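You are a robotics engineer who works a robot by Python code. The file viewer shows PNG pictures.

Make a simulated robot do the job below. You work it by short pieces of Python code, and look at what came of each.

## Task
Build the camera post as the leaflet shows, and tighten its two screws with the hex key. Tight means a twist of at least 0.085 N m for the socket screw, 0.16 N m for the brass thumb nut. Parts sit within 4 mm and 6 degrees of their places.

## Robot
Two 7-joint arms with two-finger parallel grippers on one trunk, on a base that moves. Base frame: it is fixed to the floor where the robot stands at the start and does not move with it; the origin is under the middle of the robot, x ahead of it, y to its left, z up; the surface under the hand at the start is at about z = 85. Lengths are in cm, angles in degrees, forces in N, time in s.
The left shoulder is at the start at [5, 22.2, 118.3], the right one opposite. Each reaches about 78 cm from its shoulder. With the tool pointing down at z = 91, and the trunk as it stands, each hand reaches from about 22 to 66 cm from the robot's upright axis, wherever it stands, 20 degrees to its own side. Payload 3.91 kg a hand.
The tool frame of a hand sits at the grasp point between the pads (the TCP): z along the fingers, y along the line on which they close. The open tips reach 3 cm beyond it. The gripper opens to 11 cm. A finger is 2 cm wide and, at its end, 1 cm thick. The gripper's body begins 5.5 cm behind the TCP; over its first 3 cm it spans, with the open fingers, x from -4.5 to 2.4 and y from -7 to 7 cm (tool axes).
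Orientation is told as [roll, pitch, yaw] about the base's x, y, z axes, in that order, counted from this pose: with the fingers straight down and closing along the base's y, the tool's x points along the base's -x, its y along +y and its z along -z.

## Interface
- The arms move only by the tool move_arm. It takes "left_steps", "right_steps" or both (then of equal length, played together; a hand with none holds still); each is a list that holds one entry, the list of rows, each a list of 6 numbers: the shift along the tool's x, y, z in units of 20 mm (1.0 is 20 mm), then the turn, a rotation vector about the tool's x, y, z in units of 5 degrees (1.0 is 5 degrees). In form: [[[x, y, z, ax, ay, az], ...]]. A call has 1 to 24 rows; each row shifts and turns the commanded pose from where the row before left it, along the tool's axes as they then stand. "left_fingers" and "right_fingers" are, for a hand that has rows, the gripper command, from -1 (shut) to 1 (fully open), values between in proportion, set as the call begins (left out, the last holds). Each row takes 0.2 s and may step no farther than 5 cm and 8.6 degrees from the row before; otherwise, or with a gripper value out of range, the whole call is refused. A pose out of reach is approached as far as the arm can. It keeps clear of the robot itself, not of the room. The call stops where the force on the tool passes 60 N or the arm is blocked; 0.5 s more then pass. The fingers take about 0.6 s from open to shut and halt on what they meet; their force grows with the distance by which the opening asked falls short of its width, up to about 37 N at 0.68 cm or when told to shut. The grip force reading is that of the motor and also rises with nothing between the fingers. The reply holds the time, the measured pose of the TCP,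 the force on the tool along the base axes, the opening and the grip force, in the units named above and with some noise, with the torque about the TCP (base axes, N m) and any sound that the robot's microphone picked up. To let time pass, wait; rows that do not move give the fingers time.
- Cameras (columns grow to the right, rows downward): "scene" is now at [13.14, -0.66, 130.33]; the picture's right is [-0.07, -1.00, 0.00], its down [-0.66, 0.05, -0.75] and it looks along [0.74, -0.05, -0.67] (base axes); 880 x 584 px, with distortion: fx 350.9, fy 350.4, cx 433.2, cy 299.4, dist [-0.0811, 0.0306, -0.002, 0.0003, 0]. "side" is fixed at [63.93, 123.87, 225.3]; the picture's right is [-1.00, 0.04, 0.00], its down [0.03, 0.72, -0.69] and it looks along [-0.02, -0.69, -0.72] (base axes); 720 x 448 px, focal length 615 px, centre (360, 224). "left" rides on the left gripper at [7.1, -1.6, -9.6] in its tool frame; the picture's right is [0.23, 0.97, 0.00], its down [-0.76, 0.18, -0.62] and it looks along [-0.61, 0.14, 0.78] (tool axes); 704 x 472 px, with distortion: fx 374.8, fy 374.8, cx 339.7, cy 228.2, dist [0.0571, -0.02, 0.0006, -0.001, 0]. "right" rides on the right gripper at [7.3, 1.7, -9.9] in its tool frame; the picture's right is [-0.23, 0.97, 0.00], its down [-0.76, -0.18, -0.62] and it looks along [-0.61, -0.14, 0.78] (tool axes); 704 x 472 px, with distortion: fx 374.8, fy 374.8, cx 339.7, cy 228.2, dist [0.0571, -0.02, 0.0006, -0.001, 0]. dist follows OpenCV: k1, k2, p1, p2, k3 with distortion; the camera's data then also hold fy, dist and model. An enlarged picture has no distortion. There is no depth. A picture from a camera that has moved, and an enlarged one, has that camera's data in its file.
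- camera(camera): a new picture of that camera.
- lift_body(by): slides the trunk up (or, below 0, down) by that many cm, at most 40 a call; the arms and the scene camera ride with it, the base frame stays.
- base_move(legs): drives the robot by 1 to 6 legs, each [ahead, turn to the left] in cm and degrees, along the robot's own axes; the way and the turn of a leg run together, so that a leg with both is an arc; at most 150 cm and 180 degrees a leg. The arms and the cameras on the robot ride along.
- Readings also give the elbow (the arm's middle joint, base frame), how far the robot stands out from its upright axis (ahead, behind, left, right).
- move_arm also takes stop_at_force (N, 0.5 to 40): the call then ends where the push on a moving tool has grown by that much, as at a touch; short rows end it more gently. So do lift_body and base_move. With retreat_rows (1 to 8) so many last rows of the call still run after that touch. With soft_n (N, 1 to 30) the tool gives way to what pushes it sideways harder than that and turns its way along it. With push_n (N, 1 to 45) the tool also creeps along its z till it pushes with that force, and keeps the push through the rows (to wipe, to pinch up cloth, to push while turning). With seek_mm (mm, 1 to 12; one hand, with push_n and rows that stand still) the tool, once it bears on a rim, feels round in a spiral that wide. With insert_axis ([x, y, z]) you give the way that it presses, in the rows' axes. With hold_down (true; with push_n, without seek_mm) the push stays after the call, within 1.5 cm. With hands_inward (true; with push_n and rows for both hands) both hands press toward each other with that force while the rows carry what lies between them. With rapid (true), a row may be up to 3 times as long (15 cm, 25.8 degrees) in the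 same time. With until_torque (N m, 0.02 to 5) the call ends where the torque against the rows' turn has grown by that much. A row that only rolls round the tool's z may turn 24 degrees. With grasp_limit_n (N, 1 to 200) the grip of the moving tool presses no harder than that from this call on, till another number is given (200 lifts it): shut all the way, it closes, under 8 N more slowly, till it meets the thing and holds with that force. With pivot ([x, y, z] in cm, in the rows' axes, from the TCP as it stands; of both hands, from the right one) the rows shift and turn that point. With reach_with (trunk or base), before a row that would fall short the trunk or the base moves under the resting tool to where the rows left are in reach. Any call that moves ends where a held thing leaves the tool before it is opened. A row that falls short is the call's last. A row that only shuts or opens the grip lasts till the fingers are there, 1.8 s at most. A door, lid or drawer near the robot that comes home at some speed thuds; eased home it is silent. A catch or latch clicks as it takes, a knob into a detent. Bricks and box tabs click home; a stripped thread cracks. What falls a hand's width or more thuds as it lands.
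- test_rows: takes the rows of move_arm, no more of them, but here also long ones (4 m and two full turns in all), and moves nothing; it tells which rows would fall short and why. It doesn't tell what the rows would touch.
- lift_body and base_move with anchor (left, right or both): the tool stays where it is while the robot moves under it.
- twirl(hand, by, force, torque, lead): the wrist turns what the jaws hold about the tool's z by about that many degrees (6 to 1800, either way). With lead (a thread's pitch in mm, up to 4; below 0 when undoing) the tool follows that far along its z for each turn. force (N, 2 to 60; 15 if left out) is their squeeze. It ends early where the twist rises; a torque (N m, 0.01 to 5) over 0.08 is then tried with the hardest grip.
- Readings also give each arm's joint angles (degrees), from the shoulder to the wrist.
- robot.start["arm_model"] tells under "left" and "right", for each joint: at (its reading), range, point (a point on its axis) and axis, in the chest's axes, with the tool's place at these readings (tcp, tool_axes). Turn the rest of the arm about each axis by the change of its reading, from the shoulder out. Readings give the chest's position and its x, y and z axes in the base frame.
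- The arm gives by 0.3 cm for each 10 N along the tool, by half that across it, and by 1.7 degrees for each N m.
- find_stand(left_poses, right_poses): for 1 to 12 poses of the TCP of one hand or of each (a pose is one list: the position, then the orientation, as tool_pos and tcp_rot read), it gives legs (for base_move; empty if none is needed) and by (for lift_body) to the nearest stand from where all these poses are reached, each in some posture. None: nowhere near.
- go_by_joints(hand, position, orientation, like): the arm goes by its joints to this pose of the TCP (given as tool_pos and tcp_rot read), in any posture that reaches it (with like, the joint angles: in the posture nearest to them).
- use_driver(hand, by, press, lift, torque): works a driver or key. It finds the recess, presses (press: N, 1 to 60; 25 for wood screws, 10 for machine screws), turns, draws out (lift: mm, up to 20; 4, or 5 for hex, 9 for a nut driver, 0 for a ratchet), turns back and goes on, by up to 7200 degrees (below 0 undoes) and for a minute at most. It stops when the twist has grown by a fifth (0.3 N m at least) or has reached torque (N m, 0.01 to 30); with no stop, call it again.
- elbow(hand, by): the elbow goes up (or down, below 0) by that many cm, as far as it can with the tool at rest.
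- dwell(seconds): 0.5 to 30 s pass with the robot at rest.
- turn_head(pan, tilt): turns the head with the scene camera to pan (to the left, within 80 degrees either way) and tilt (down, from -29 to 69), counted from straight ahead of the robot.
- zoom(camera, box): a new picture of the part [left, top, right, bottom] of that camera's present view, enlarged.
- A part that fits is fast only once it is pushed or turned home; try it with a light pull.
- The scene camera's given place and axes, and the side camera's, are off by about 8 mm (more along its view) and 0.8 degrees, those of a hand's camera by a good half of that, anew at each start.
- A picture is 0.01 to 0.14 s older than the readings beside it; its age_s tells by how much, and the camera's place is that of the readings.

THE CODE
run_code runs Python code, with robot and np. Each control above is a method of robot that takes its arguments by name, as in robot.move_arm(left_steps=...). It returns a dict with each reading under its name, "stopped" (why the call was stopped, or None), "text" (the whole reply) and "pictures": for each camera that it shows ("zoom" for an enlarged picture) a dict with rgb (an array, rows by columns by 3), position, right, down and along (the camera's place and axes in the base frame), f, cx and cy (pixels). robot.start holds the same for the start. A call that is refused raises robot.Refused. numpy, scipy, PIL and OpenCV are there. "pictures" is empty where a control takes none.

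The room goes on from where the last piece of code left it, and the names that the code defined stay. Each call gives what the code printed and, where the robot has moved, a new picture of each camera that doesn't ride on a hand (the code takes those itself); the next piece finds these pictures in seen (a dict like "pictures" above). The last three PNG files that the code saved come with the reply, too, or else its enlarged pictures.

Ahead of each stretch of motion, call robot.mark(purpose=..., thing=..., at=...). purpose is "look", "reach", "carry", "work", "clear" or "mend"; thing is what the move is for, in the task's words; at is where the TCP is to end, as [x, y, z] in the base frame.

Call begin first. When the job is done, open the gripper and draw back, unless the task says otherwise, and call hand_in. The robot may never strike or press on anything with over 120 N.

Request:
begin()

```text
The code runs in /workdir/runs/start0.
time: 0.0
left_tool_pos: [40.36, -1.06, 114.02]
left_tcp_rot: [0.0, 0.1, 0.0]
left_wrist_force: [-0.7, -0.1, 0.1]
left_ft_torque: [0.0, 0.0, 0.03]
left_opening: 10.97
left_grasp_force: 0.0
left_joint angles: [111.6, 12.1, -88.9, 88.5, 111.1, -96.0, 77.7]
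left_elbow: [32.38, 26.63, 128.95]
right_tool_pos: [28.75, -28.47, 119.45]
right_tcp_rot: [-0.1, -0.1, 0.1]
right_wrist_force: [-0.3, 0.0, -0.5]
right_ft_torque: [-0.01, 0.01, 0.01]
right_opening: 10.98
right_grasp_force: 0.1
right_joint angles: [5.2, 128.2, 22.1, 122.5, -43.8, 89.2, -141.8]
right_elbow: [4.93, -45.02, 137.51]
trunk travel left (down, up): [-42.5, 5.7]
robot x, y, heading: [-0.12, -0.0, 0.0]
stands out: [44.8, 29.3, 31.9, 52.6]
chest position: [0.06, 0.05, 118.33]
chest axes: [[1.0, 0.0, 0.0], [0.0, 1.0, 0.0], [0.0, 0.0, 1.0]]
head pan, tilt: [-4.1, 41.7]
at 0 s; pictures: scene, side
```

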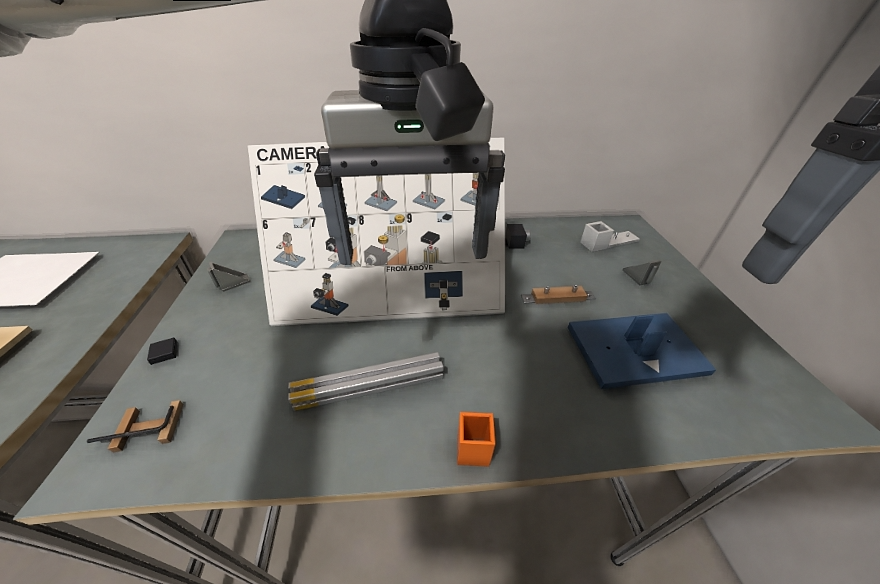

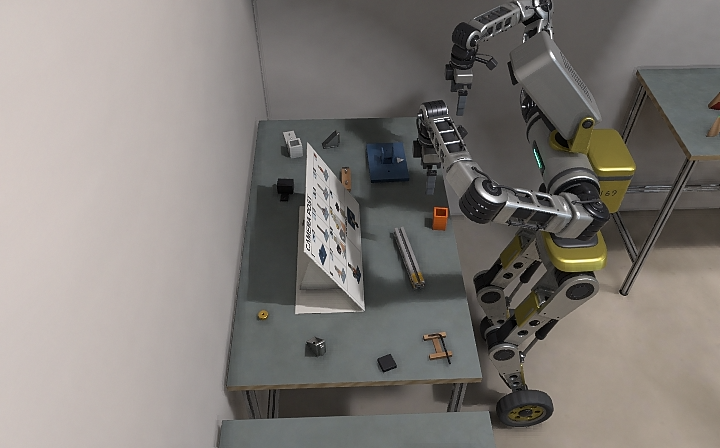

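```python
from PIL import Image
import json
def save(p,name): Image.fromarray(p['rgb']).save(name)
r=robot.camera(camera='left'); pl=r['pictures']['left']; save(pl,'l0.png')
r=robot.camera(camera='right'); pr=r['pictures']['right']; save(pr,'r0.png')
print({k:v for k,v in pl.items() if k!='rgb'})
print(robot.start.keys())
print(robot.start['arm_model'])
r=robot.zoom(camera='scene',box=[240,130,520,330]); save(r['pictures']['zoom'],'z0.png'); print({k:(v if k!='rgb' else v.shape) for k,v in r['pictures']['zoom'].items()})
```

```text
{'position': array([ 33.29,  -2.75, 123.42]), 'right': array([-2.280e-01,  9.737e-01, -1.000e-04]), 'down': array([0.7621, 0.1786, 0.6223]), 'along': array([ 0.606 ,  0.1418, -0.7827]), 'f': 374.8, 'cx': 339.7, 'cy': 228.2, 'fy': 374.8, 'dist': array([ 0.0571, -0.02  ,  0.0006, -0.001 ,  0.    ]), 'model': 'radial', 'age_s': 0.051}
dict_keys(['stopped', 'text', 'time', 'left_tool_pos', 'left_tcp_rot', 'left_wrist_force', 'left_ft_torque', 'left_opening', 'left_grasp_force', 'left_joint angles', 'left_elbow', 'right_tool_pos', 'right_tcp_rot', 'right_wrist_force', 'right_ft_torque', 'right_opening', 'right_grasp_force', 'right_joint angles', 'right_elbow', 'trunk travel left (down, up)', 'robot x, y, heading', 'stands out', 'chest position', 'chest axes', 'head pan, tilt', 'pictures', 'arm_model'])
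{'left': {'at': [111.62, 12.13, -88.89, 88.47, 111.08, -96.02, 77.71], 'range': [[-66.0, 170.0], [-23.0, 147.0], [-147.0, 147.0], [2.0, 144.0], [-164.0, 164.0], [-115.0, 115.0], [-172.0, 172.0]], 'point': [[5.0, 15.78, 0.0], [5.0, 22.22, 0.0], [13.11, 24.1, 3.22], [32.42, 26.52, 10.91], [36.19, 18.04, 12.6], [40.35, -0.99, 14.65], [40.35, -0.99, 9.15]], 'axis': [[0.0, -1.0, 0.0], [-0.3685, 0.0, 0.9296], [-0.9089, -0.2101, -0.3603], [0.3722, -0.019, -0.9279], [-0.2124, 0.9715, -0.105], [-0.9769, -0.2136, 0.0001], [0.0, 0.0002, 1.0]], 'slides': [False, False, False, False, False, False, False], 'tcp': [40.35, -0.99, -4.35], 'tool_axes': [[-1.0, -0.0007, 0.0], [-0.0007, 1.0, -0.0002], [0.0, -0.0002, -1.0]]}, 'right': {'at': [5.16, 128.18, 22.06, 122.53, -43.78, 89.24, -141.8], 'range': [[-66.0, 170.0], [-23.0, 147.0], [-147.0, 147.0], [2.0, 144.0], [-164.0, 164.0], [-115.0, 115.0], [-172.0, 172.0]], 'point': [[5.0, -15.78, 0.0], [5.0, -22.22, 0.0], [4.5, -29.24, 5.5], [5.14, -45.15, 19.08], [13.25, -40.53, 20.4], [28.64, -28.42, 20.15], [28.64, -28.42, 14.65]], 'axis': [[0.0, -1.0, 0.0], [-0.996, 0.0, -0.0899], [-0.0556, -0.7861, 0.6157], [-0.4395, 0.5729, 0.6918], [0.7857, 0.6184, -0.013], [-0.6185, 0.7858, 0.0], [0.0002, 0.0002, -1.0]], 'slides': [False, False, False, False, False, False, False], 'tcp': [28.64, -28.41, 1.15], 'tool_axes': [[-1.0, -0.0001, -0.0002], [-0.0001, 1.0, 0.0002], [0.0002, 0.0002, -1.0]]}}
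{'position': array([ 13.14,  -0.66, 130.33]), 'right': array([-0.0717, -0.9974,  0.    ]), 'down': array([-0.6636,  0.0477, -0.7465]), 'along': array([ 0.7446, -0.0535, -0.6654]), 'f': 983.9, 'cx': 596.4, 'cy': 491.5, 'age_s': 0.056, 'rgb': (580, 880, 3)}
at 0 s; pictures: l0.png, r0.png, z0.png
```

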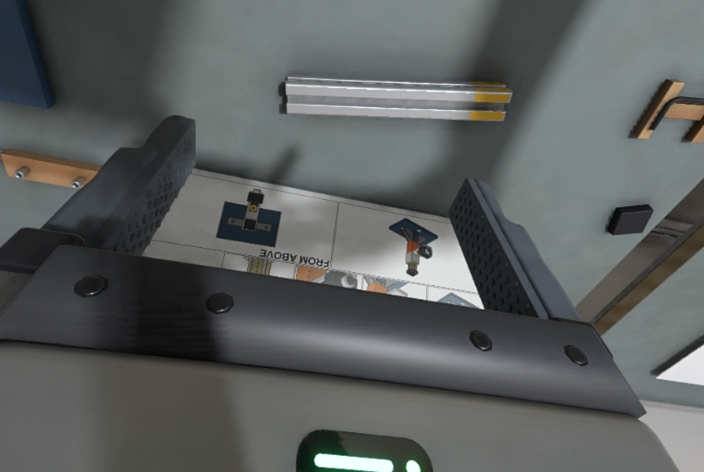

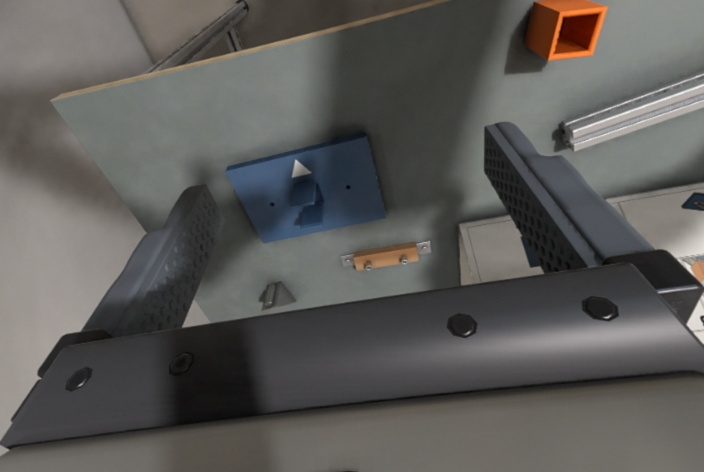

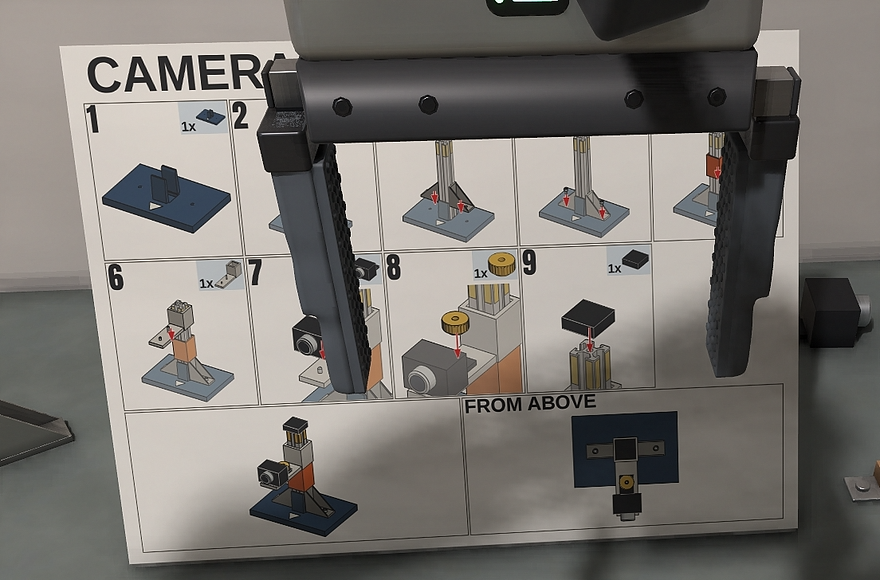

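```python
def zoom(cam,box,name):
    r=robot.zoom(camera=cam,box=list(box)); p=r['pictures']['zoom']; save(p,name); return p
zs=zoom('side',[270,135,400,315],'z1.png')
zoom('scene',[250,205,380,290],'z2.png')
zoom('scene',[380,250,490,320],'z3.png')
```

```text
at 0 s; pictures: z1.png, z2.png, z3.png
```

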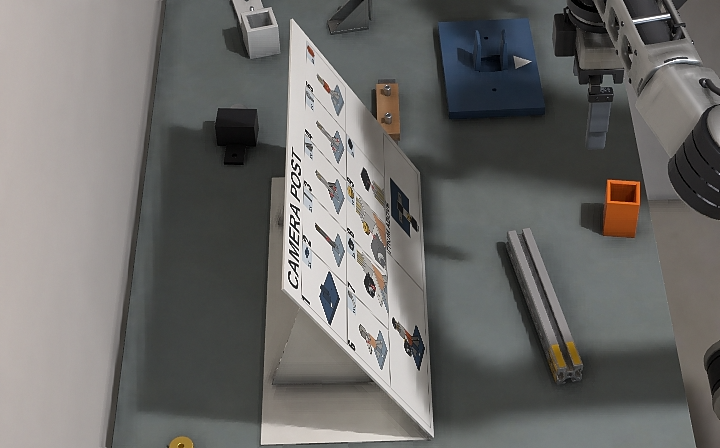

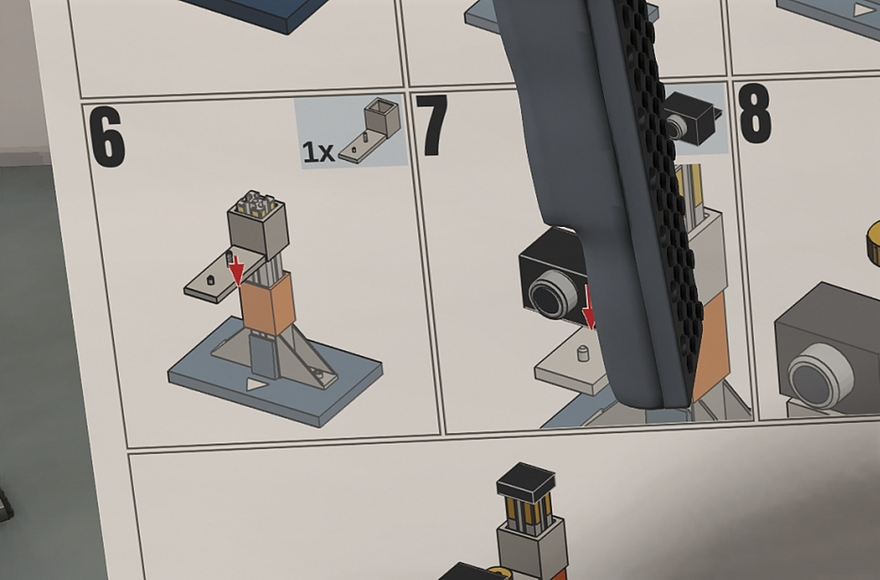

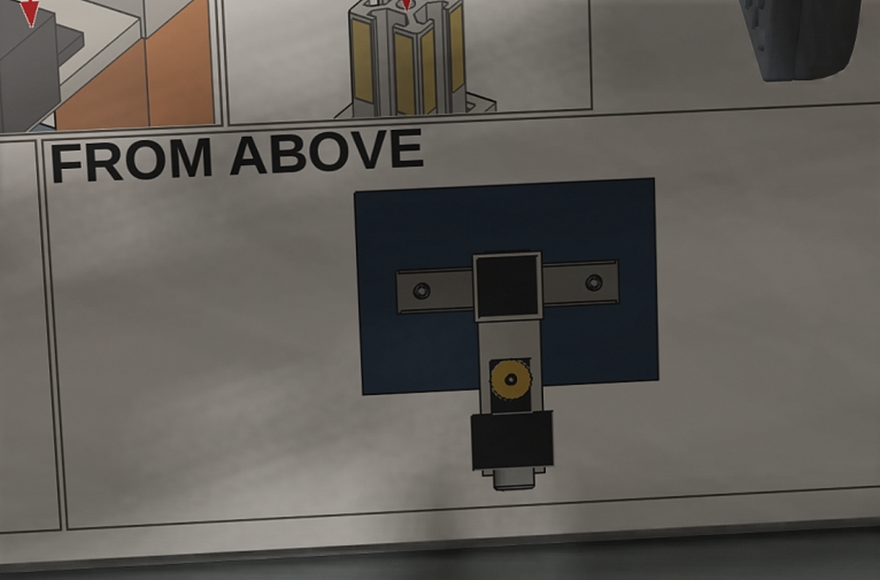

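```python
zoom('scene',[560,290,730,400],'z1.png')
zoom('scene',[500,205,680,320],'z2.png')
zoom('scene',[70,320,230,460],'z3.png')
```

```text
at 0 s; pictures: z1.png, z2.png, z3.png
```

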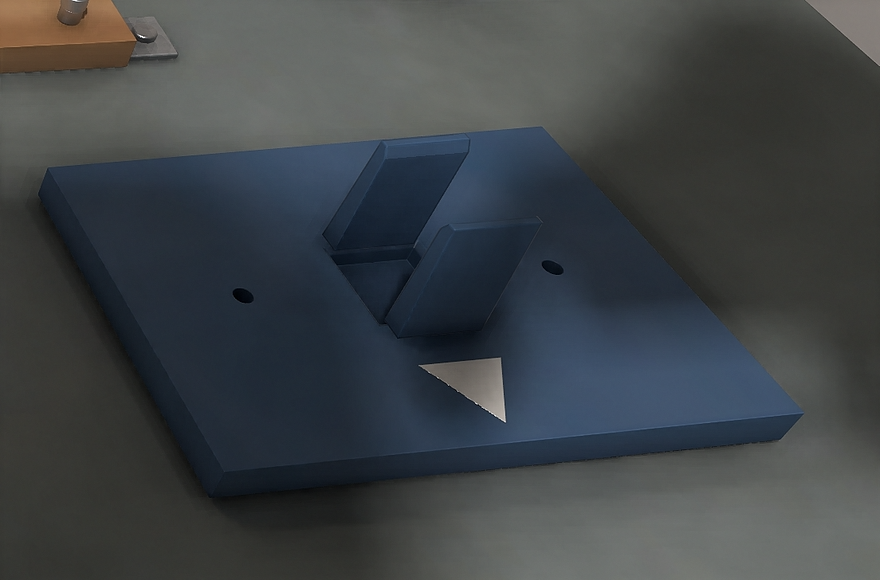

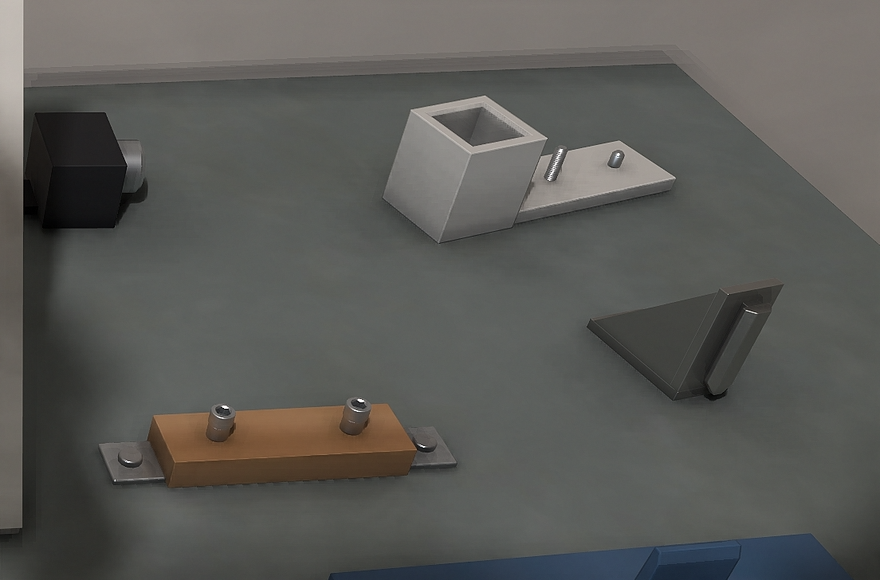

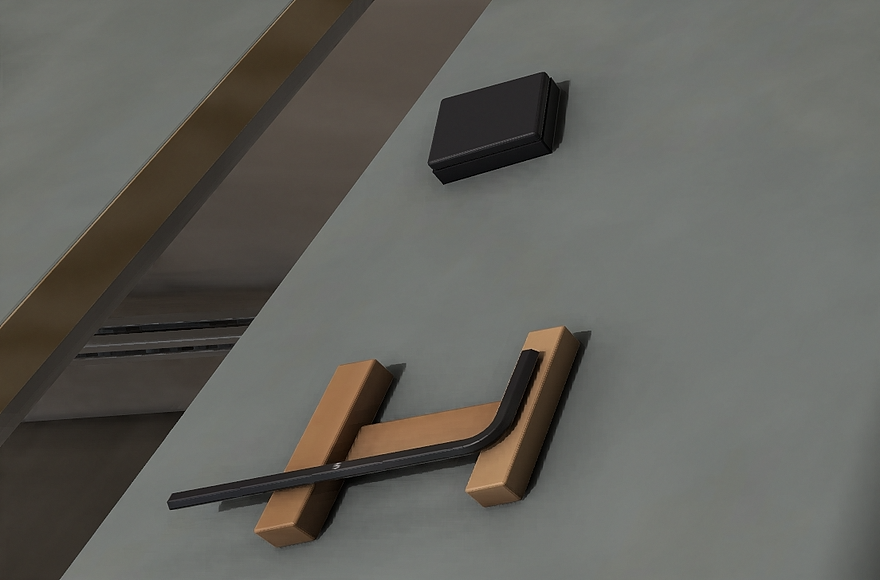

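```python
zoom('side',[265,120,385,200],'z1.png')
zoom('side',[245,295,365,375],'z2.png')
zoom('side',[360,310,480,390],'z3.png')
```

```text
at 0 s; pictures: z1.png, z2.png, z3.png
```

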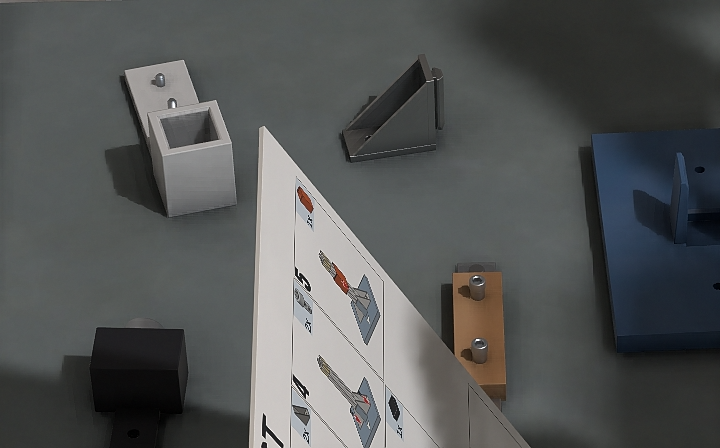

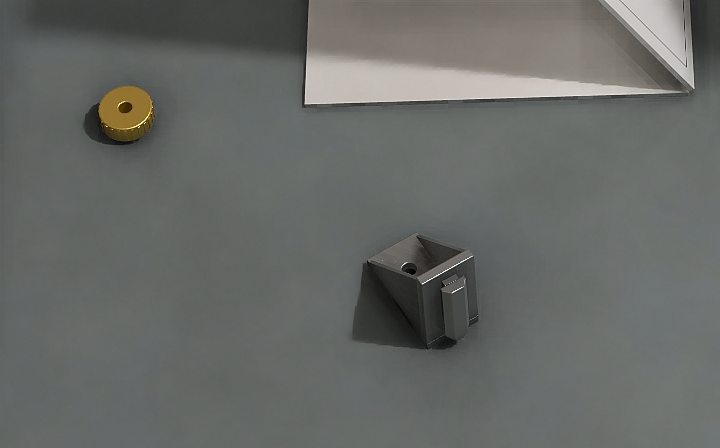

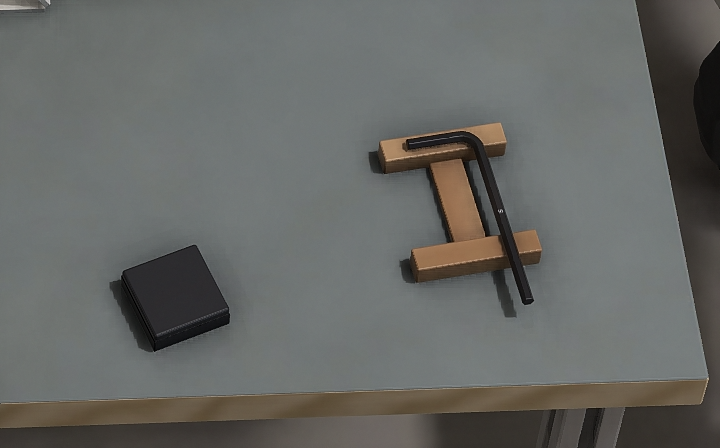

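```python
import cv2, pickle
from scipy.spatial.transform import Rotation as Rot
from scipy.optimize import least_squares
np.set_printoptions(precision=3,suppress=True,linewidth=160)
P={}
def zoom(cam,box,name):
    r=robot.zoom(camera=cam,box=[float(b) for b in box]); p=r['pictures']['zoom']; p['cam']=cam
    p['rd']={k:v for k,v in r.items() if k not in('pictures',)}
    P[name]=p; save(p,name+'.png'); return p
def cam(c,name):
    r=robot.camera(camera=c); p=r['pictures'][c]; p['cam']=c
    p['rd']={k:v for k,v in r.items() if k not in('pictures',)}
    P[name]=p; save(p,name+'.png'); return p
def zc(c,u,v,k,name):
    W,H={'scene':(880,584),'side':(720,448),'left':(704,472),'right':(704,472)}[c]
    w,h=W/k/2,H/k/2
    u=min(max(u,w),W-w); v=min(max(v,h),H-h)
    return zoom(c,[u-w,v-h,u+w,v+h],name)
def Rcam(p):
    R=np.array([p['right'],p['down'],p['along']]).T
    U,_,Vt=np.linalg.svd(R); return U@Vt
def nray(p,uv):
    K=np.array([[p['f'],0,p['cx']],[0,p.get('fy',p['f']),p['cy']],[0,0,1.]])
    if p.get('dist') is not None:
        x=cv2.undistortPointsIter(np.array([[uv]],float),K,np.array(p['dist']),None,None,(3,50,1e-9))[0,0]
    else: x=np.array([(uv[0]-K[0,2])/K[0,0],(uv[1]-K[1,2])/K[1,1]])
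    return np.array([x[0],x[1],1.])
def pose(p): return Rcam(p),np.array(p['position'],float)
def ray(p,uv):
    R,t=pose(p); d=R@nray(p,uv); return t,d/np.linalg.norm(d)
def onz(p,uv,z):
    o,d=ray(p,uv); return o+d*(z-o[2])/d[2]
def proj(p,X):
    R,t=pose(p); X=np.atleast_2d(X); c=(X-t)@R
    K=np.array([[p['f'],0,p['cx']],[0,p.get('fy',p['f']),p['cy']],[0,0,1.]])
    d=np.array(p['dist']) if p.get('dist') is not None else np.zeros(5)
    return cv2.projectPoints(c.astype(float),np.zeros(3),np.zeros(3),K,d)[0][:,0]
def tri(*obs):
    A=np.zeros((3,3));b=np.zeros(3)
    for p,uv in obs:
        o,d=ray(p,uv);M=np.eye(3)-np.outer(d,d);A+=M;b+=M@o
    X=np.linalg.solve(A,b)
    return X,[round(float(np.linalg.norm(np.cross(X-ray(p,uv)[0],ray(p,uv)[1]))),3) for p,uv in obs]
cam('scene','s0'); cam('left','l0'); cam('right','r0'); cam('side','d0')
zc('scene',368,382,5,'s_post'); zc('scene',476,437,6,'s_slv'); zc('scene',642,350,5.5,'s_base')
print(P['s_post']['rd']['text'])
```

```text
4.79 times; it has an f, cx and cy of its own
at 0 s; pictures: s_post.png, s_slv.png, s_base.png
```

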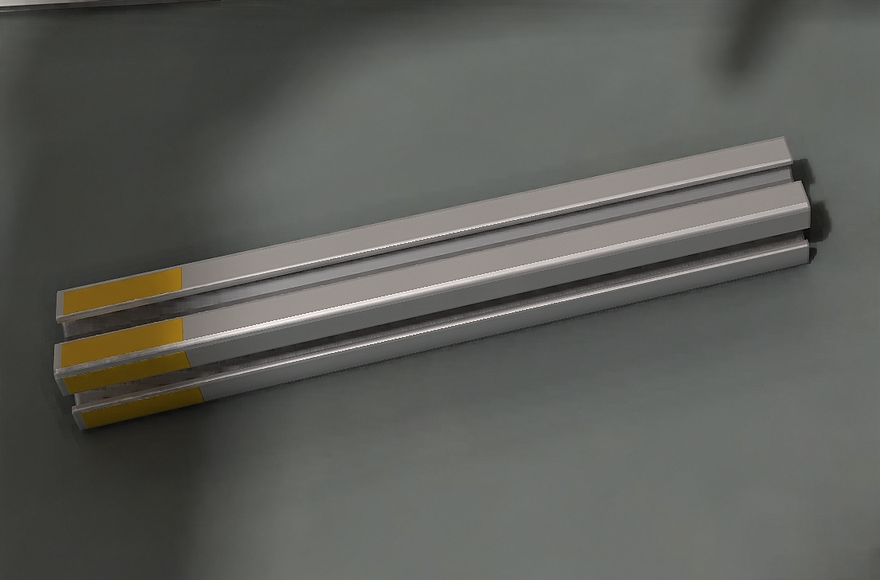

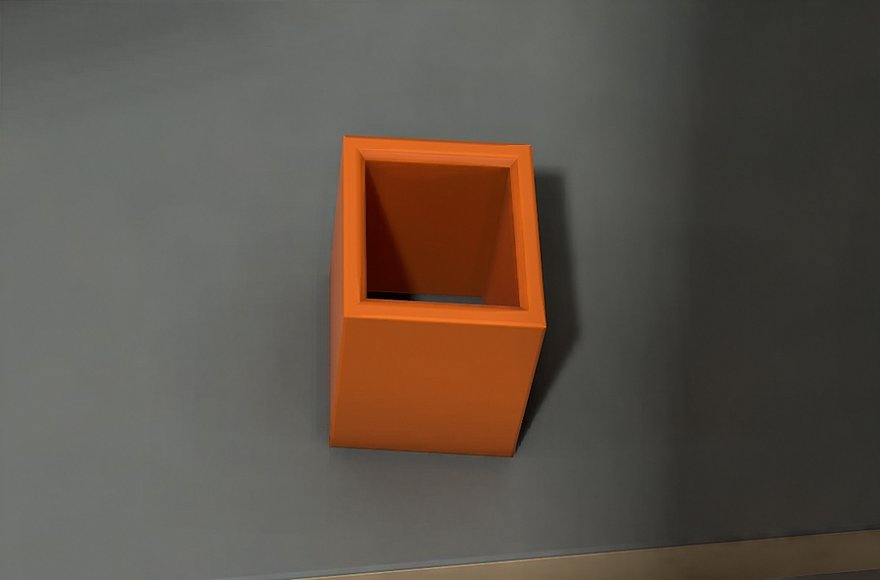

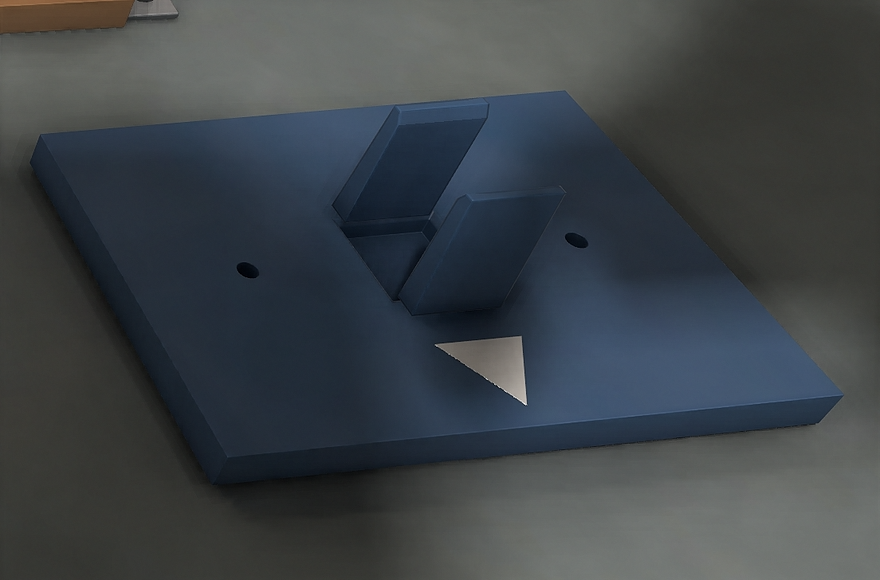

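```python
zc('right',306,188,3.6,'r_base'); zc('left',396,100,2.7,'l_post'); zc('right',386,257,6,'r_scr')
p=P['s_post']
for uv in [(57,291),(54,372),(785,137),(809,206)]: print(onz(p,uv,88))
for uv in [(83,429),(808,262)]: print(onz(p,uv,85))
p=P['s_slv']
for uv in [(330,446),(513,457)]: print(onz(p,uv,85))
for z in(89,90,91):print([onz(p,uv,z) for uv in [(345,317),(546,327),(531,145),(344,136)]])
p=P['s_base']
for uv in [(213,484),(817,423),(30,163)]: print(onz(p,uv,85))
for z in (86,86.5):print([onz(p,uv,z) for uv in [(228,457),(843,395),(565,91),(41,134),(247,270),(576,240)]])
```

```text
[43.836 18.177 88.   ]
[41.055 17.605 88.   ]
[48.155 -3.92  88.   ]
[45.347 -4.44  88.   ]
[41.013 17.575 85.   ]
[45.4   -4.468 85.   ]
[31.723 -5.115 85.   ]
[31.192 -9.158 85.   ]
[array([32.743, -5.378, 89.   ]), array([32.217, -9.633, 89.   ]), array([ 36.459, -10.166,  89.   ]), array([36.993, -5.91 , 89.   ])]
[array([32.268, -5.264, 90.   ]), array([31.756, -9.416, 90.   ]), array([35.895, -9.936, 90.   ]), array([36.416, -5.783, 90.   ])]
[array([31.794, -5.15 , 91.   ]), array([31.294, -9.199, 91.   ]), array([35.33 , -9.706, 91.   ]), array([35.839, -5.656, 91.   ])]
[ 41.376 -28.573  85.   ]
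[ 42.153 -47.835  85.   ]
[ 54.502 -27.886  85.   ]
[array([ 41.613, -28.796,  86.   ]), array([ 42.421, -48.273,  86.   ]), array([ 55.676, -47.594,  86.   ]), array([ 54.919, -28.167,  86.   ]), array([ 48.454, -32.547,  86.   ]), array([ 48.918, -43.865,  86.   ])]
[array([ 41.292, -28.478,  86.5  ]), array([ 42.091, -47.736,  86.5  ]), array([ 55.196, -47.065,  86.5  ]), array([ 54.447, -27.857,  86.5  ]), array([ 48.056, -32.187,  86.5  ]), array([ 48.514, -43.378,  86.5  ])]
at 0 s; pictures: r_base.png, l_post.png, r_scr.png
```

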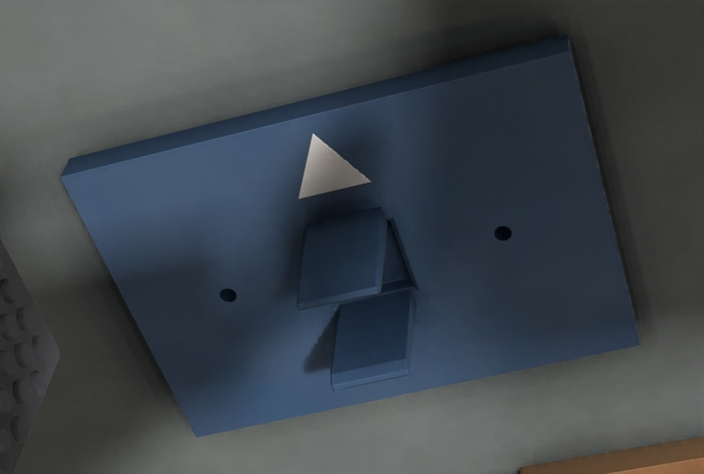

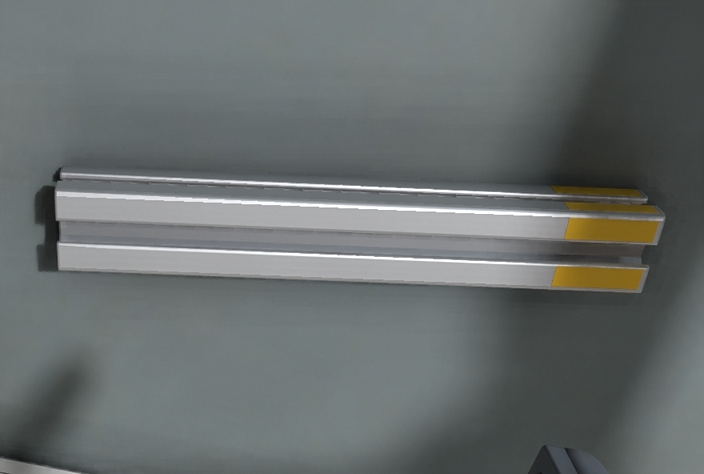

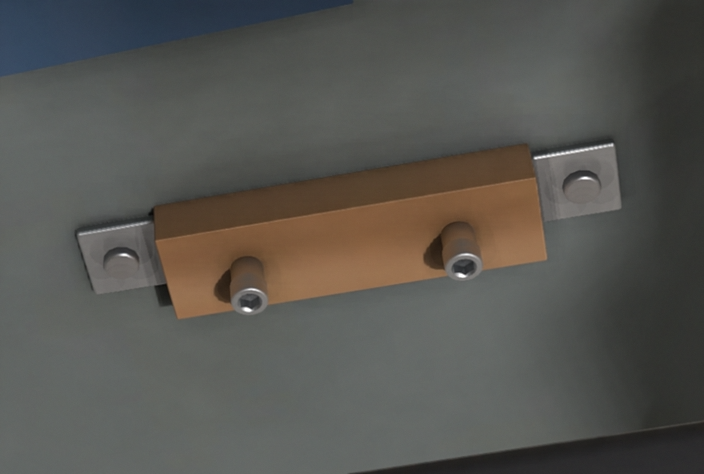

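```python
a,b=P['s_base'],P['r_base']
for n,u,v in [('FL',(228,457),(571,51)),('FR',(843,395),(61,177)),('BR',(565,91),(196,436)),('BL',(41,134),(638,344)),('hL',(247,270),(503,233)),('hR',(576,240),(228,295)),('tip',(527,405),(314,133))]:
    print(n,tri((a,u),(b,v)),onz(b,v,86.3))
a,b=P['s_post'],P['l_post']
for u,v in [((57,291),(641,292)),((54,372),(665,214)),((785,137),(58,270)),((809,206),(56,192))]:
    print(tri((a,u),(b,v)),onz(b,v,88))
zc('right',275,295,6,'r_gus'); zc('scene',230,277,6,'s_gusL'); zc('scene',135,425,6,'s_key')
```

```text
FL (array([ 40.875, -27.957,  87.322]), [0.098, 0.098]) [ 41.459 -27.963  86.3  ]
FR (array([ 41.043, -45.914,  88.201]), [0.068, 0.068]) [ 42.033 -46.794  86.3  ]
BR (array([ 53.884, -45.759,  87.697]), [0.124, 0.124]) [ 54.821 -46.399  86.3  ]
BL (array([ 54.007, -27.639,  86.828]), [0.098, 0.098]) [ 54.292 -27.672  86.3  ]
hL (array([ 47.448, -31.652,  87.241]), [0.014, 0.014]) [ 48.016 -31.766  86.3  ]
hR (array([ 47.438, -42.122,  87.781]), [0.034, 0.034]) [ 48.331 -42.676  86.3  ]
tip (array([ 41.609, -37.002,  87.826]), [0.066, 0.066]) [ 42.43 -37.37  86.3 ]
(array([45.08 , 18.315, 85.649]), [0.85, 0.85]) [44.084 16.116 88.   ]
(array([42.069, 17.625, 85.827]), [0.859, 0.859]) [41.336 15.55  88.   ]
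(array([48.054, -4.223, 88.106]), [0.311, 0.311]) [48.081 -4.539 88.   ]
(array([45.445, -4.729, 87.861]), [0.276, 0.276]) [45.385 -4.996 88.   ]
at 0 s; pictures: r_gus.png, s_gusL.png, s_key.png
```

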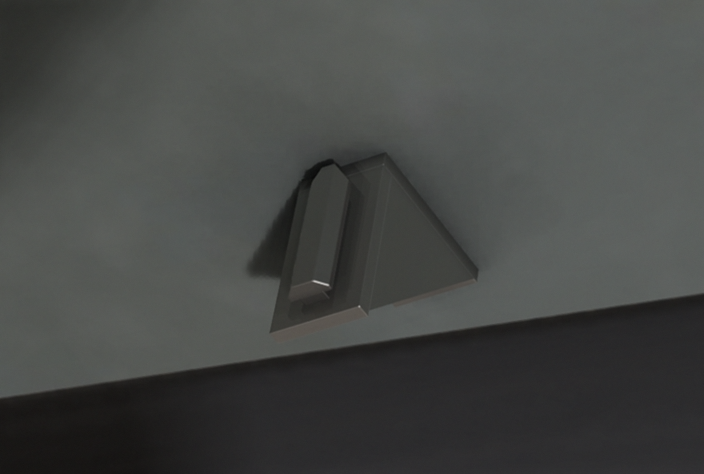

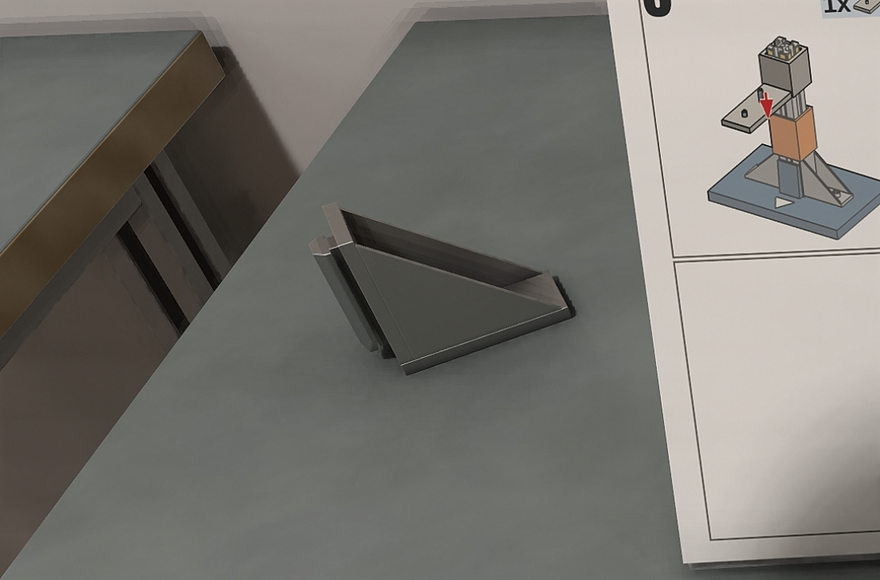

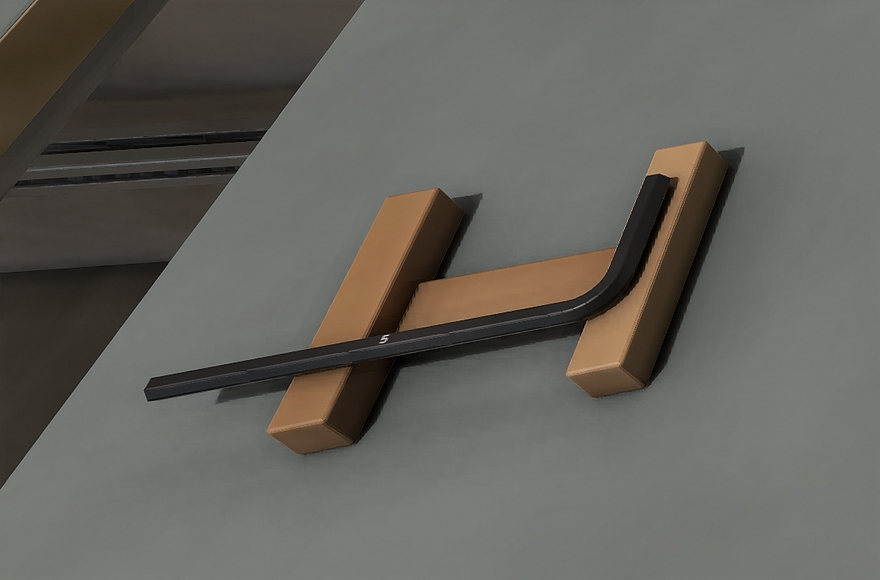

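```python
print(pl['position'],P['l0']['position'],P['l_post']['position'],pl['along'],P['l0']['along'],P['l_post']['along'])
print(P['r0']['position'],P['r_base']['position'],P['r_scr']['position'],P['r_gus']['position'])
p=P['s0']
for uv in [(18,520),(440,490),(870,447),(640,215),(225,230),(270,325),(505,313)]: print(uv,onz(p,uv,85))
zoom('side',[400,130,700,448],'d_rob'); zoom('side',[440,170,640,300],'d_rob2'); zoom('scene',[560,430,880,584],'s_under')
```

```text
[ 33.29  -2.75 123.42] [ 33.29  -2.75 123.42] [ 33.29  -2.75 123.42] [ 0.606  0.142 -0.783] [ 0.606  0.142 -0.783] [ 0.606  0.142 -0.783]
[ 21.32 -26.72 129.24] [ 21.32 -26.72 129.24] [ 21.32 -26.72 129.24] [ 21.32 -26.72 129.24]
(18, 520) [28.514 46.756 85.   ]
(440, 490) [28.751 -2.612 85.   ]
(870, 447) [ 29.313 -61.167  85.   ]
(640, 215) [ 94.644 -63.77   85.   ]
(225, 230) [94.557 47.476 85.   ]
(270, 325) [58.951 25.884 85.   ]
(505, 313) [ 59.088 -17.398  85.   ]
at 0 s; pictures: d_rob.png, d_rob2.png, s_under.png
```

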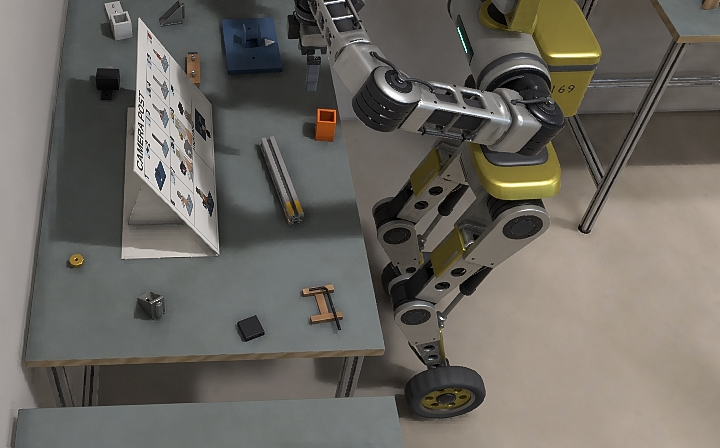

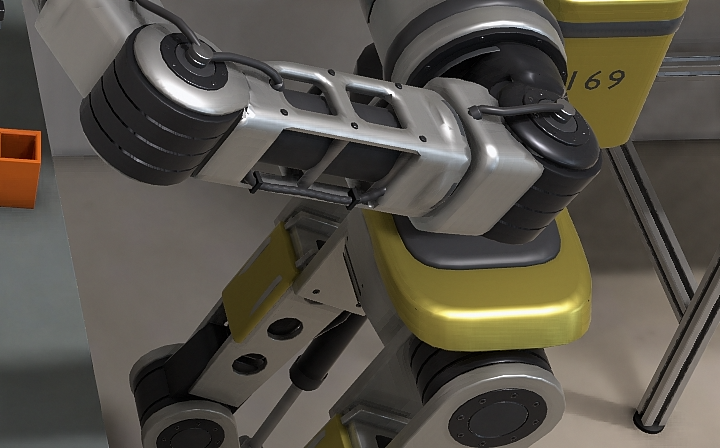

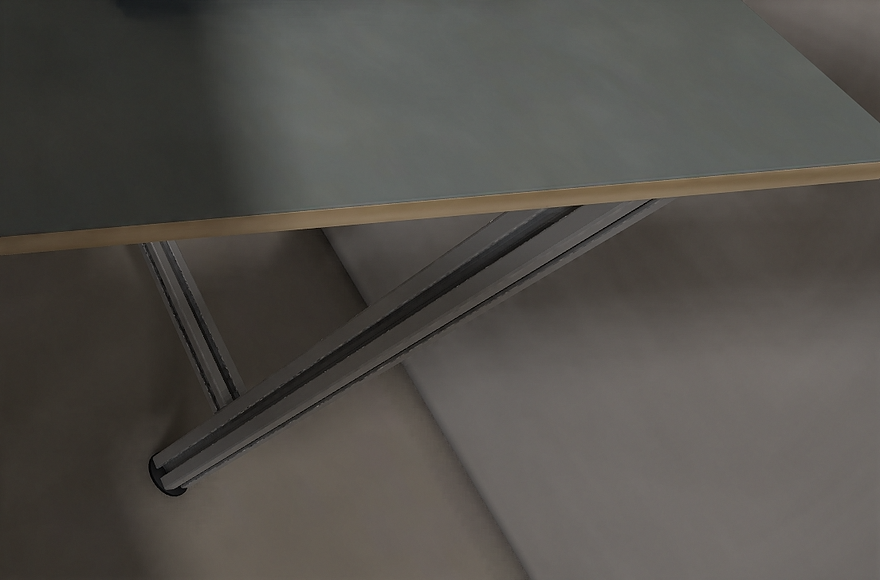

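```python
def onplane(p,uv,n,c):
    o,d=ray(p,uv); n=np.array(n,float); return o+d*(c-n@o)/(n@d)
p=P['d_rob']
print('wheel hub',onplane(p,(446,398),[0,1,0],30))
print('knee',onplane(p,(414,318),[0,1,0],20),onplane(p,(393,318),[0,1,0],20))
print('hipjoint',onplane(p,(523,225),[0,1,0],20))
for y in(14,18): print('hip yellow',onplane(p,(485,190),[0,1,0],y),onplane(p,(560,185),[0,1,0],y))
print('hip front',onplane(p,(467,150),[0,1,0],0))
print('chest front',onplane(p,(455,20),[0,1,0],0),onplane(p,(468,80),[0,1,0],0))
print('shoulder',proj(p,[5,22.2,118.3]), 'elbow',proj(p,[32.4,26.6,128.95]))
p=P['s_under']; print('wall',onz(p,(322,228),0),onz(p,(530,578),0),'leg',onz(p,(170,475),0))
d=P['d0']; s=P['s0']
print('leaf TL',tri((d,(299,250)),(s,(248,146))),'TR',tri((d,(306,142)),(s,(505,138))))
for n,uv,z in [('nut',(263,314),86),('gusL',(316,347),87),('cam',(285,186),87),('car',(294,146),88),('gusR',(331,140),87),('cap',(387,362),86),('leafback',(295,313),85),('leafback2',(299,206),85),('leaffront',(365,310),85),('corner',(480,377),85),('cornerb',(226,386),85),('cornerbr',(259,121),85)]: print(n,onz(d,uv,z))
zoom('side',[250,150,370,230],'d_cam'); zoom('side',[280,200,400,320],'d_leaf'); zoom('side',[560,40,720,300],'d_back')
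```

```text
wheel hub [ 5.661 30.    34.67 ]
knee [14.538 20.    54.054] [19.373 20.    54.334]
hipjoint [-1.658 20.    87.662]
hip yellow [ 5.364 14.    91.644] [-9.573 14.    92.563]
hip yellow [ 7.496 18.    96.51 ] [-6.897 18.    97.396]
hip front [ 4.917  0.    88.255]
chest front [ 14.798   0.    124.078] [  9.112  -0.    108.832]
shoulder [[534.335 126.804]] elbow [[389.455 104.421]]
wall [ 57.075 -93.767   0.   ] [ 21.268 -94.206   0.   ] leg [ 32.548 -60.129   0.   ]
leaf TL (array([ 74.774,  25.217, 112.334]), [0.944, 0.944]) TR (array([ 74.587, -17.618, 111.964]), [0.363, 0.363])
nut [87.033 23.931 86.   ]
gusL [72.272 35.637 87.   ]
cam [ 83.36  -26.631  87.   ]
car [ 81.061 -46.153  88.   ]
gusR [ 68.087 -50.307  87.   ]
cap [53.969 40.153 86.   ]
leafback [78.36  23.192 85.   ]
leafback2 [ 78.636 -19.073  85.   ]
leaffront [58.928 22.871 85.   ]
corner [30.495 44.748 85.   ]
cornerb [94.906 44.985 85.   ]
cornerbr [ 95.144 -65.161  85.   ]
at 0 s; pictures: d_cam.png, d_leaf.png, d_back.png
```

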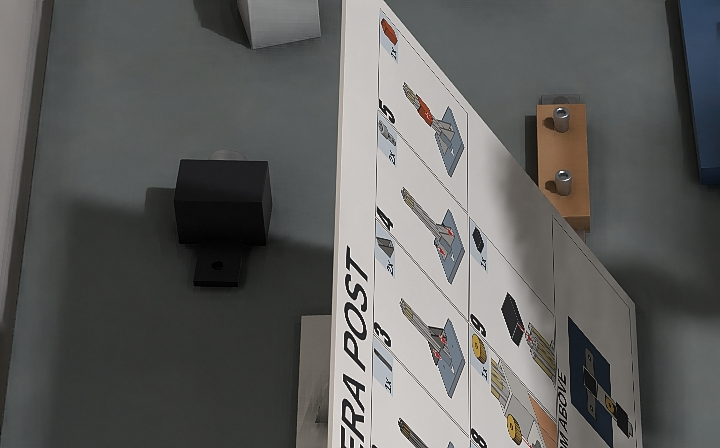

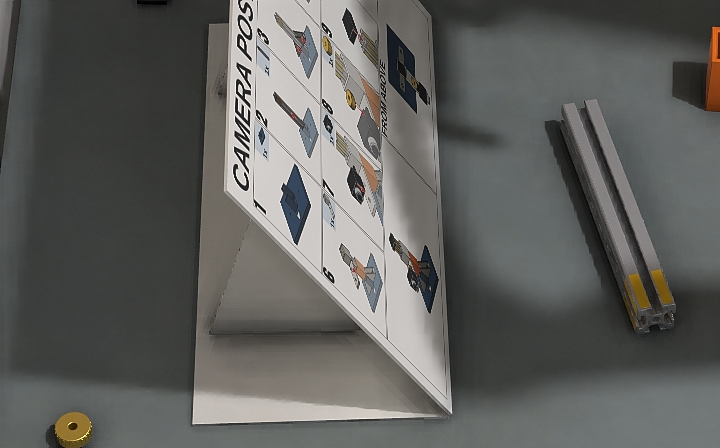

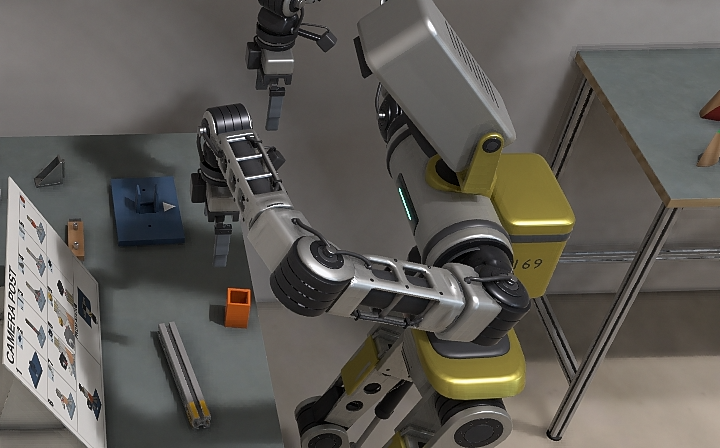

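```python
p=zc('side',465,68,4.2,'d_grip')
im=p['rgb'].copy()
T=np.array([28.7,-28.45,119.45])
for x in range(-8,13,2):
    for z in range(-4,26,2):
        uv=proj(p,T+[-x,0,z])[0]; cv2.circle(im,tuple(int(round(a)) for a in uv),1,(255,0,0) if x and z else (0,255,0),-1)
Image.fromarray(im).resize((1440,896),Image.LANCZOS).save('t1.png')
zoom('scene',[290,0,530,280],'s_grip')
p=P['s_key']
for uv in [(148,388),(612,305),(660,178),(590,305)]: print(onz(p,uv,86.8))
p=P['s_gusL']
for uv in [(406,374),(573,313),(552,282)]: print(onz(p,uv,85))
p=zc('left',660,120,5,'l_key')
```

```text
[36.717 43.865 86.8  ]
[38.032 34.281 86.8  ]
[41.416 34.837 86.8  ]
[38.07  34.803 86.8  ]
[69.308 38.459 85.   ]
[72.445 33.651 85.   ]
[74.416 35.043 85.   ]
at 0 s; pictures: t1.png, s_grip.png, l_key.png
```

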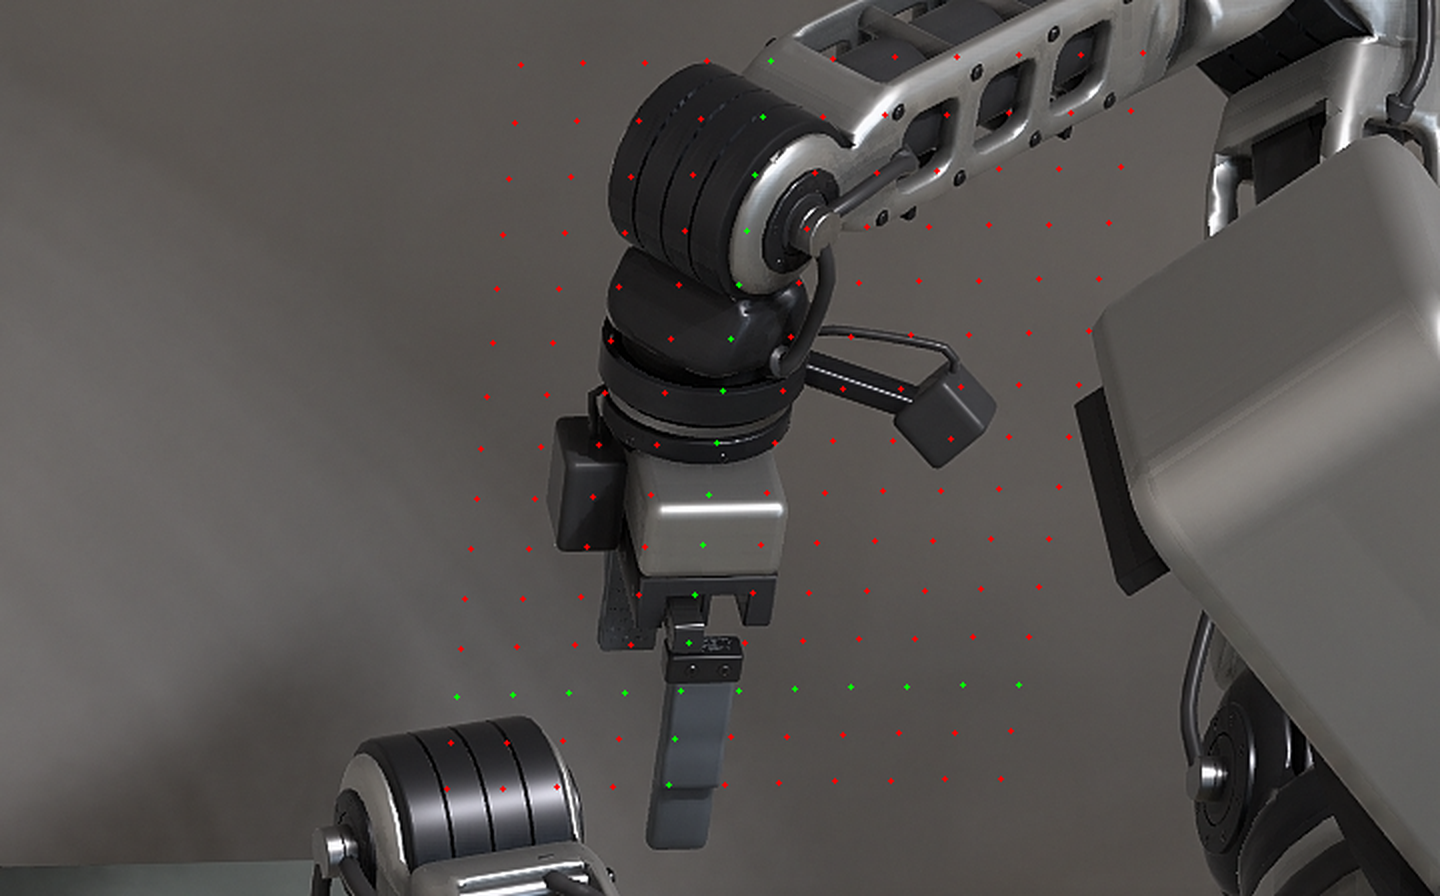

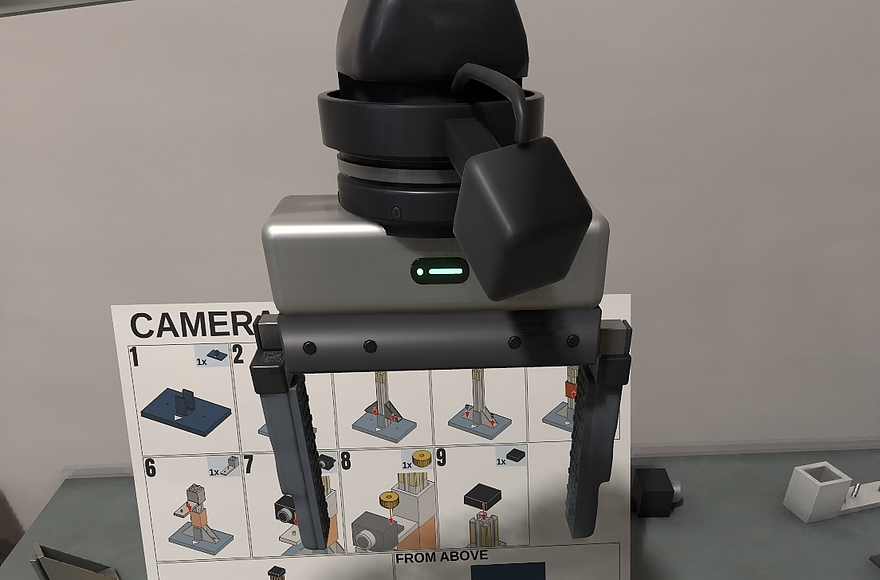

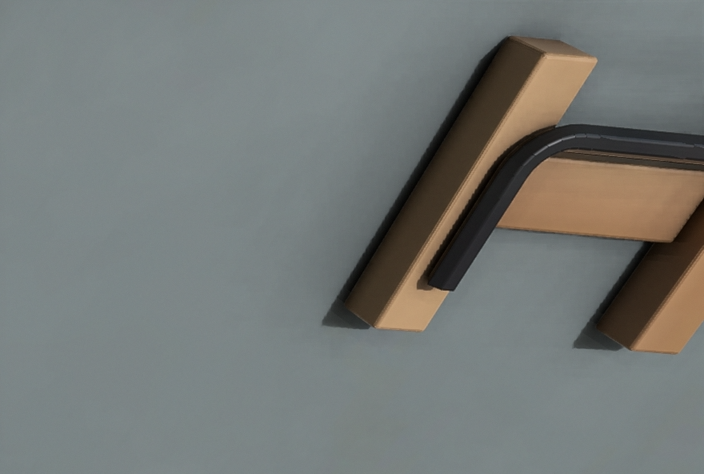

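```python
zc('scene',557,294,6,'s_scr'); zc('left',60,160,5,'l_scr'); zc('right',566,40,5.5,'r_slv')
```

```text
at 0 s; pictures: s_scr.png, l_scr.png, r_slv.png
```

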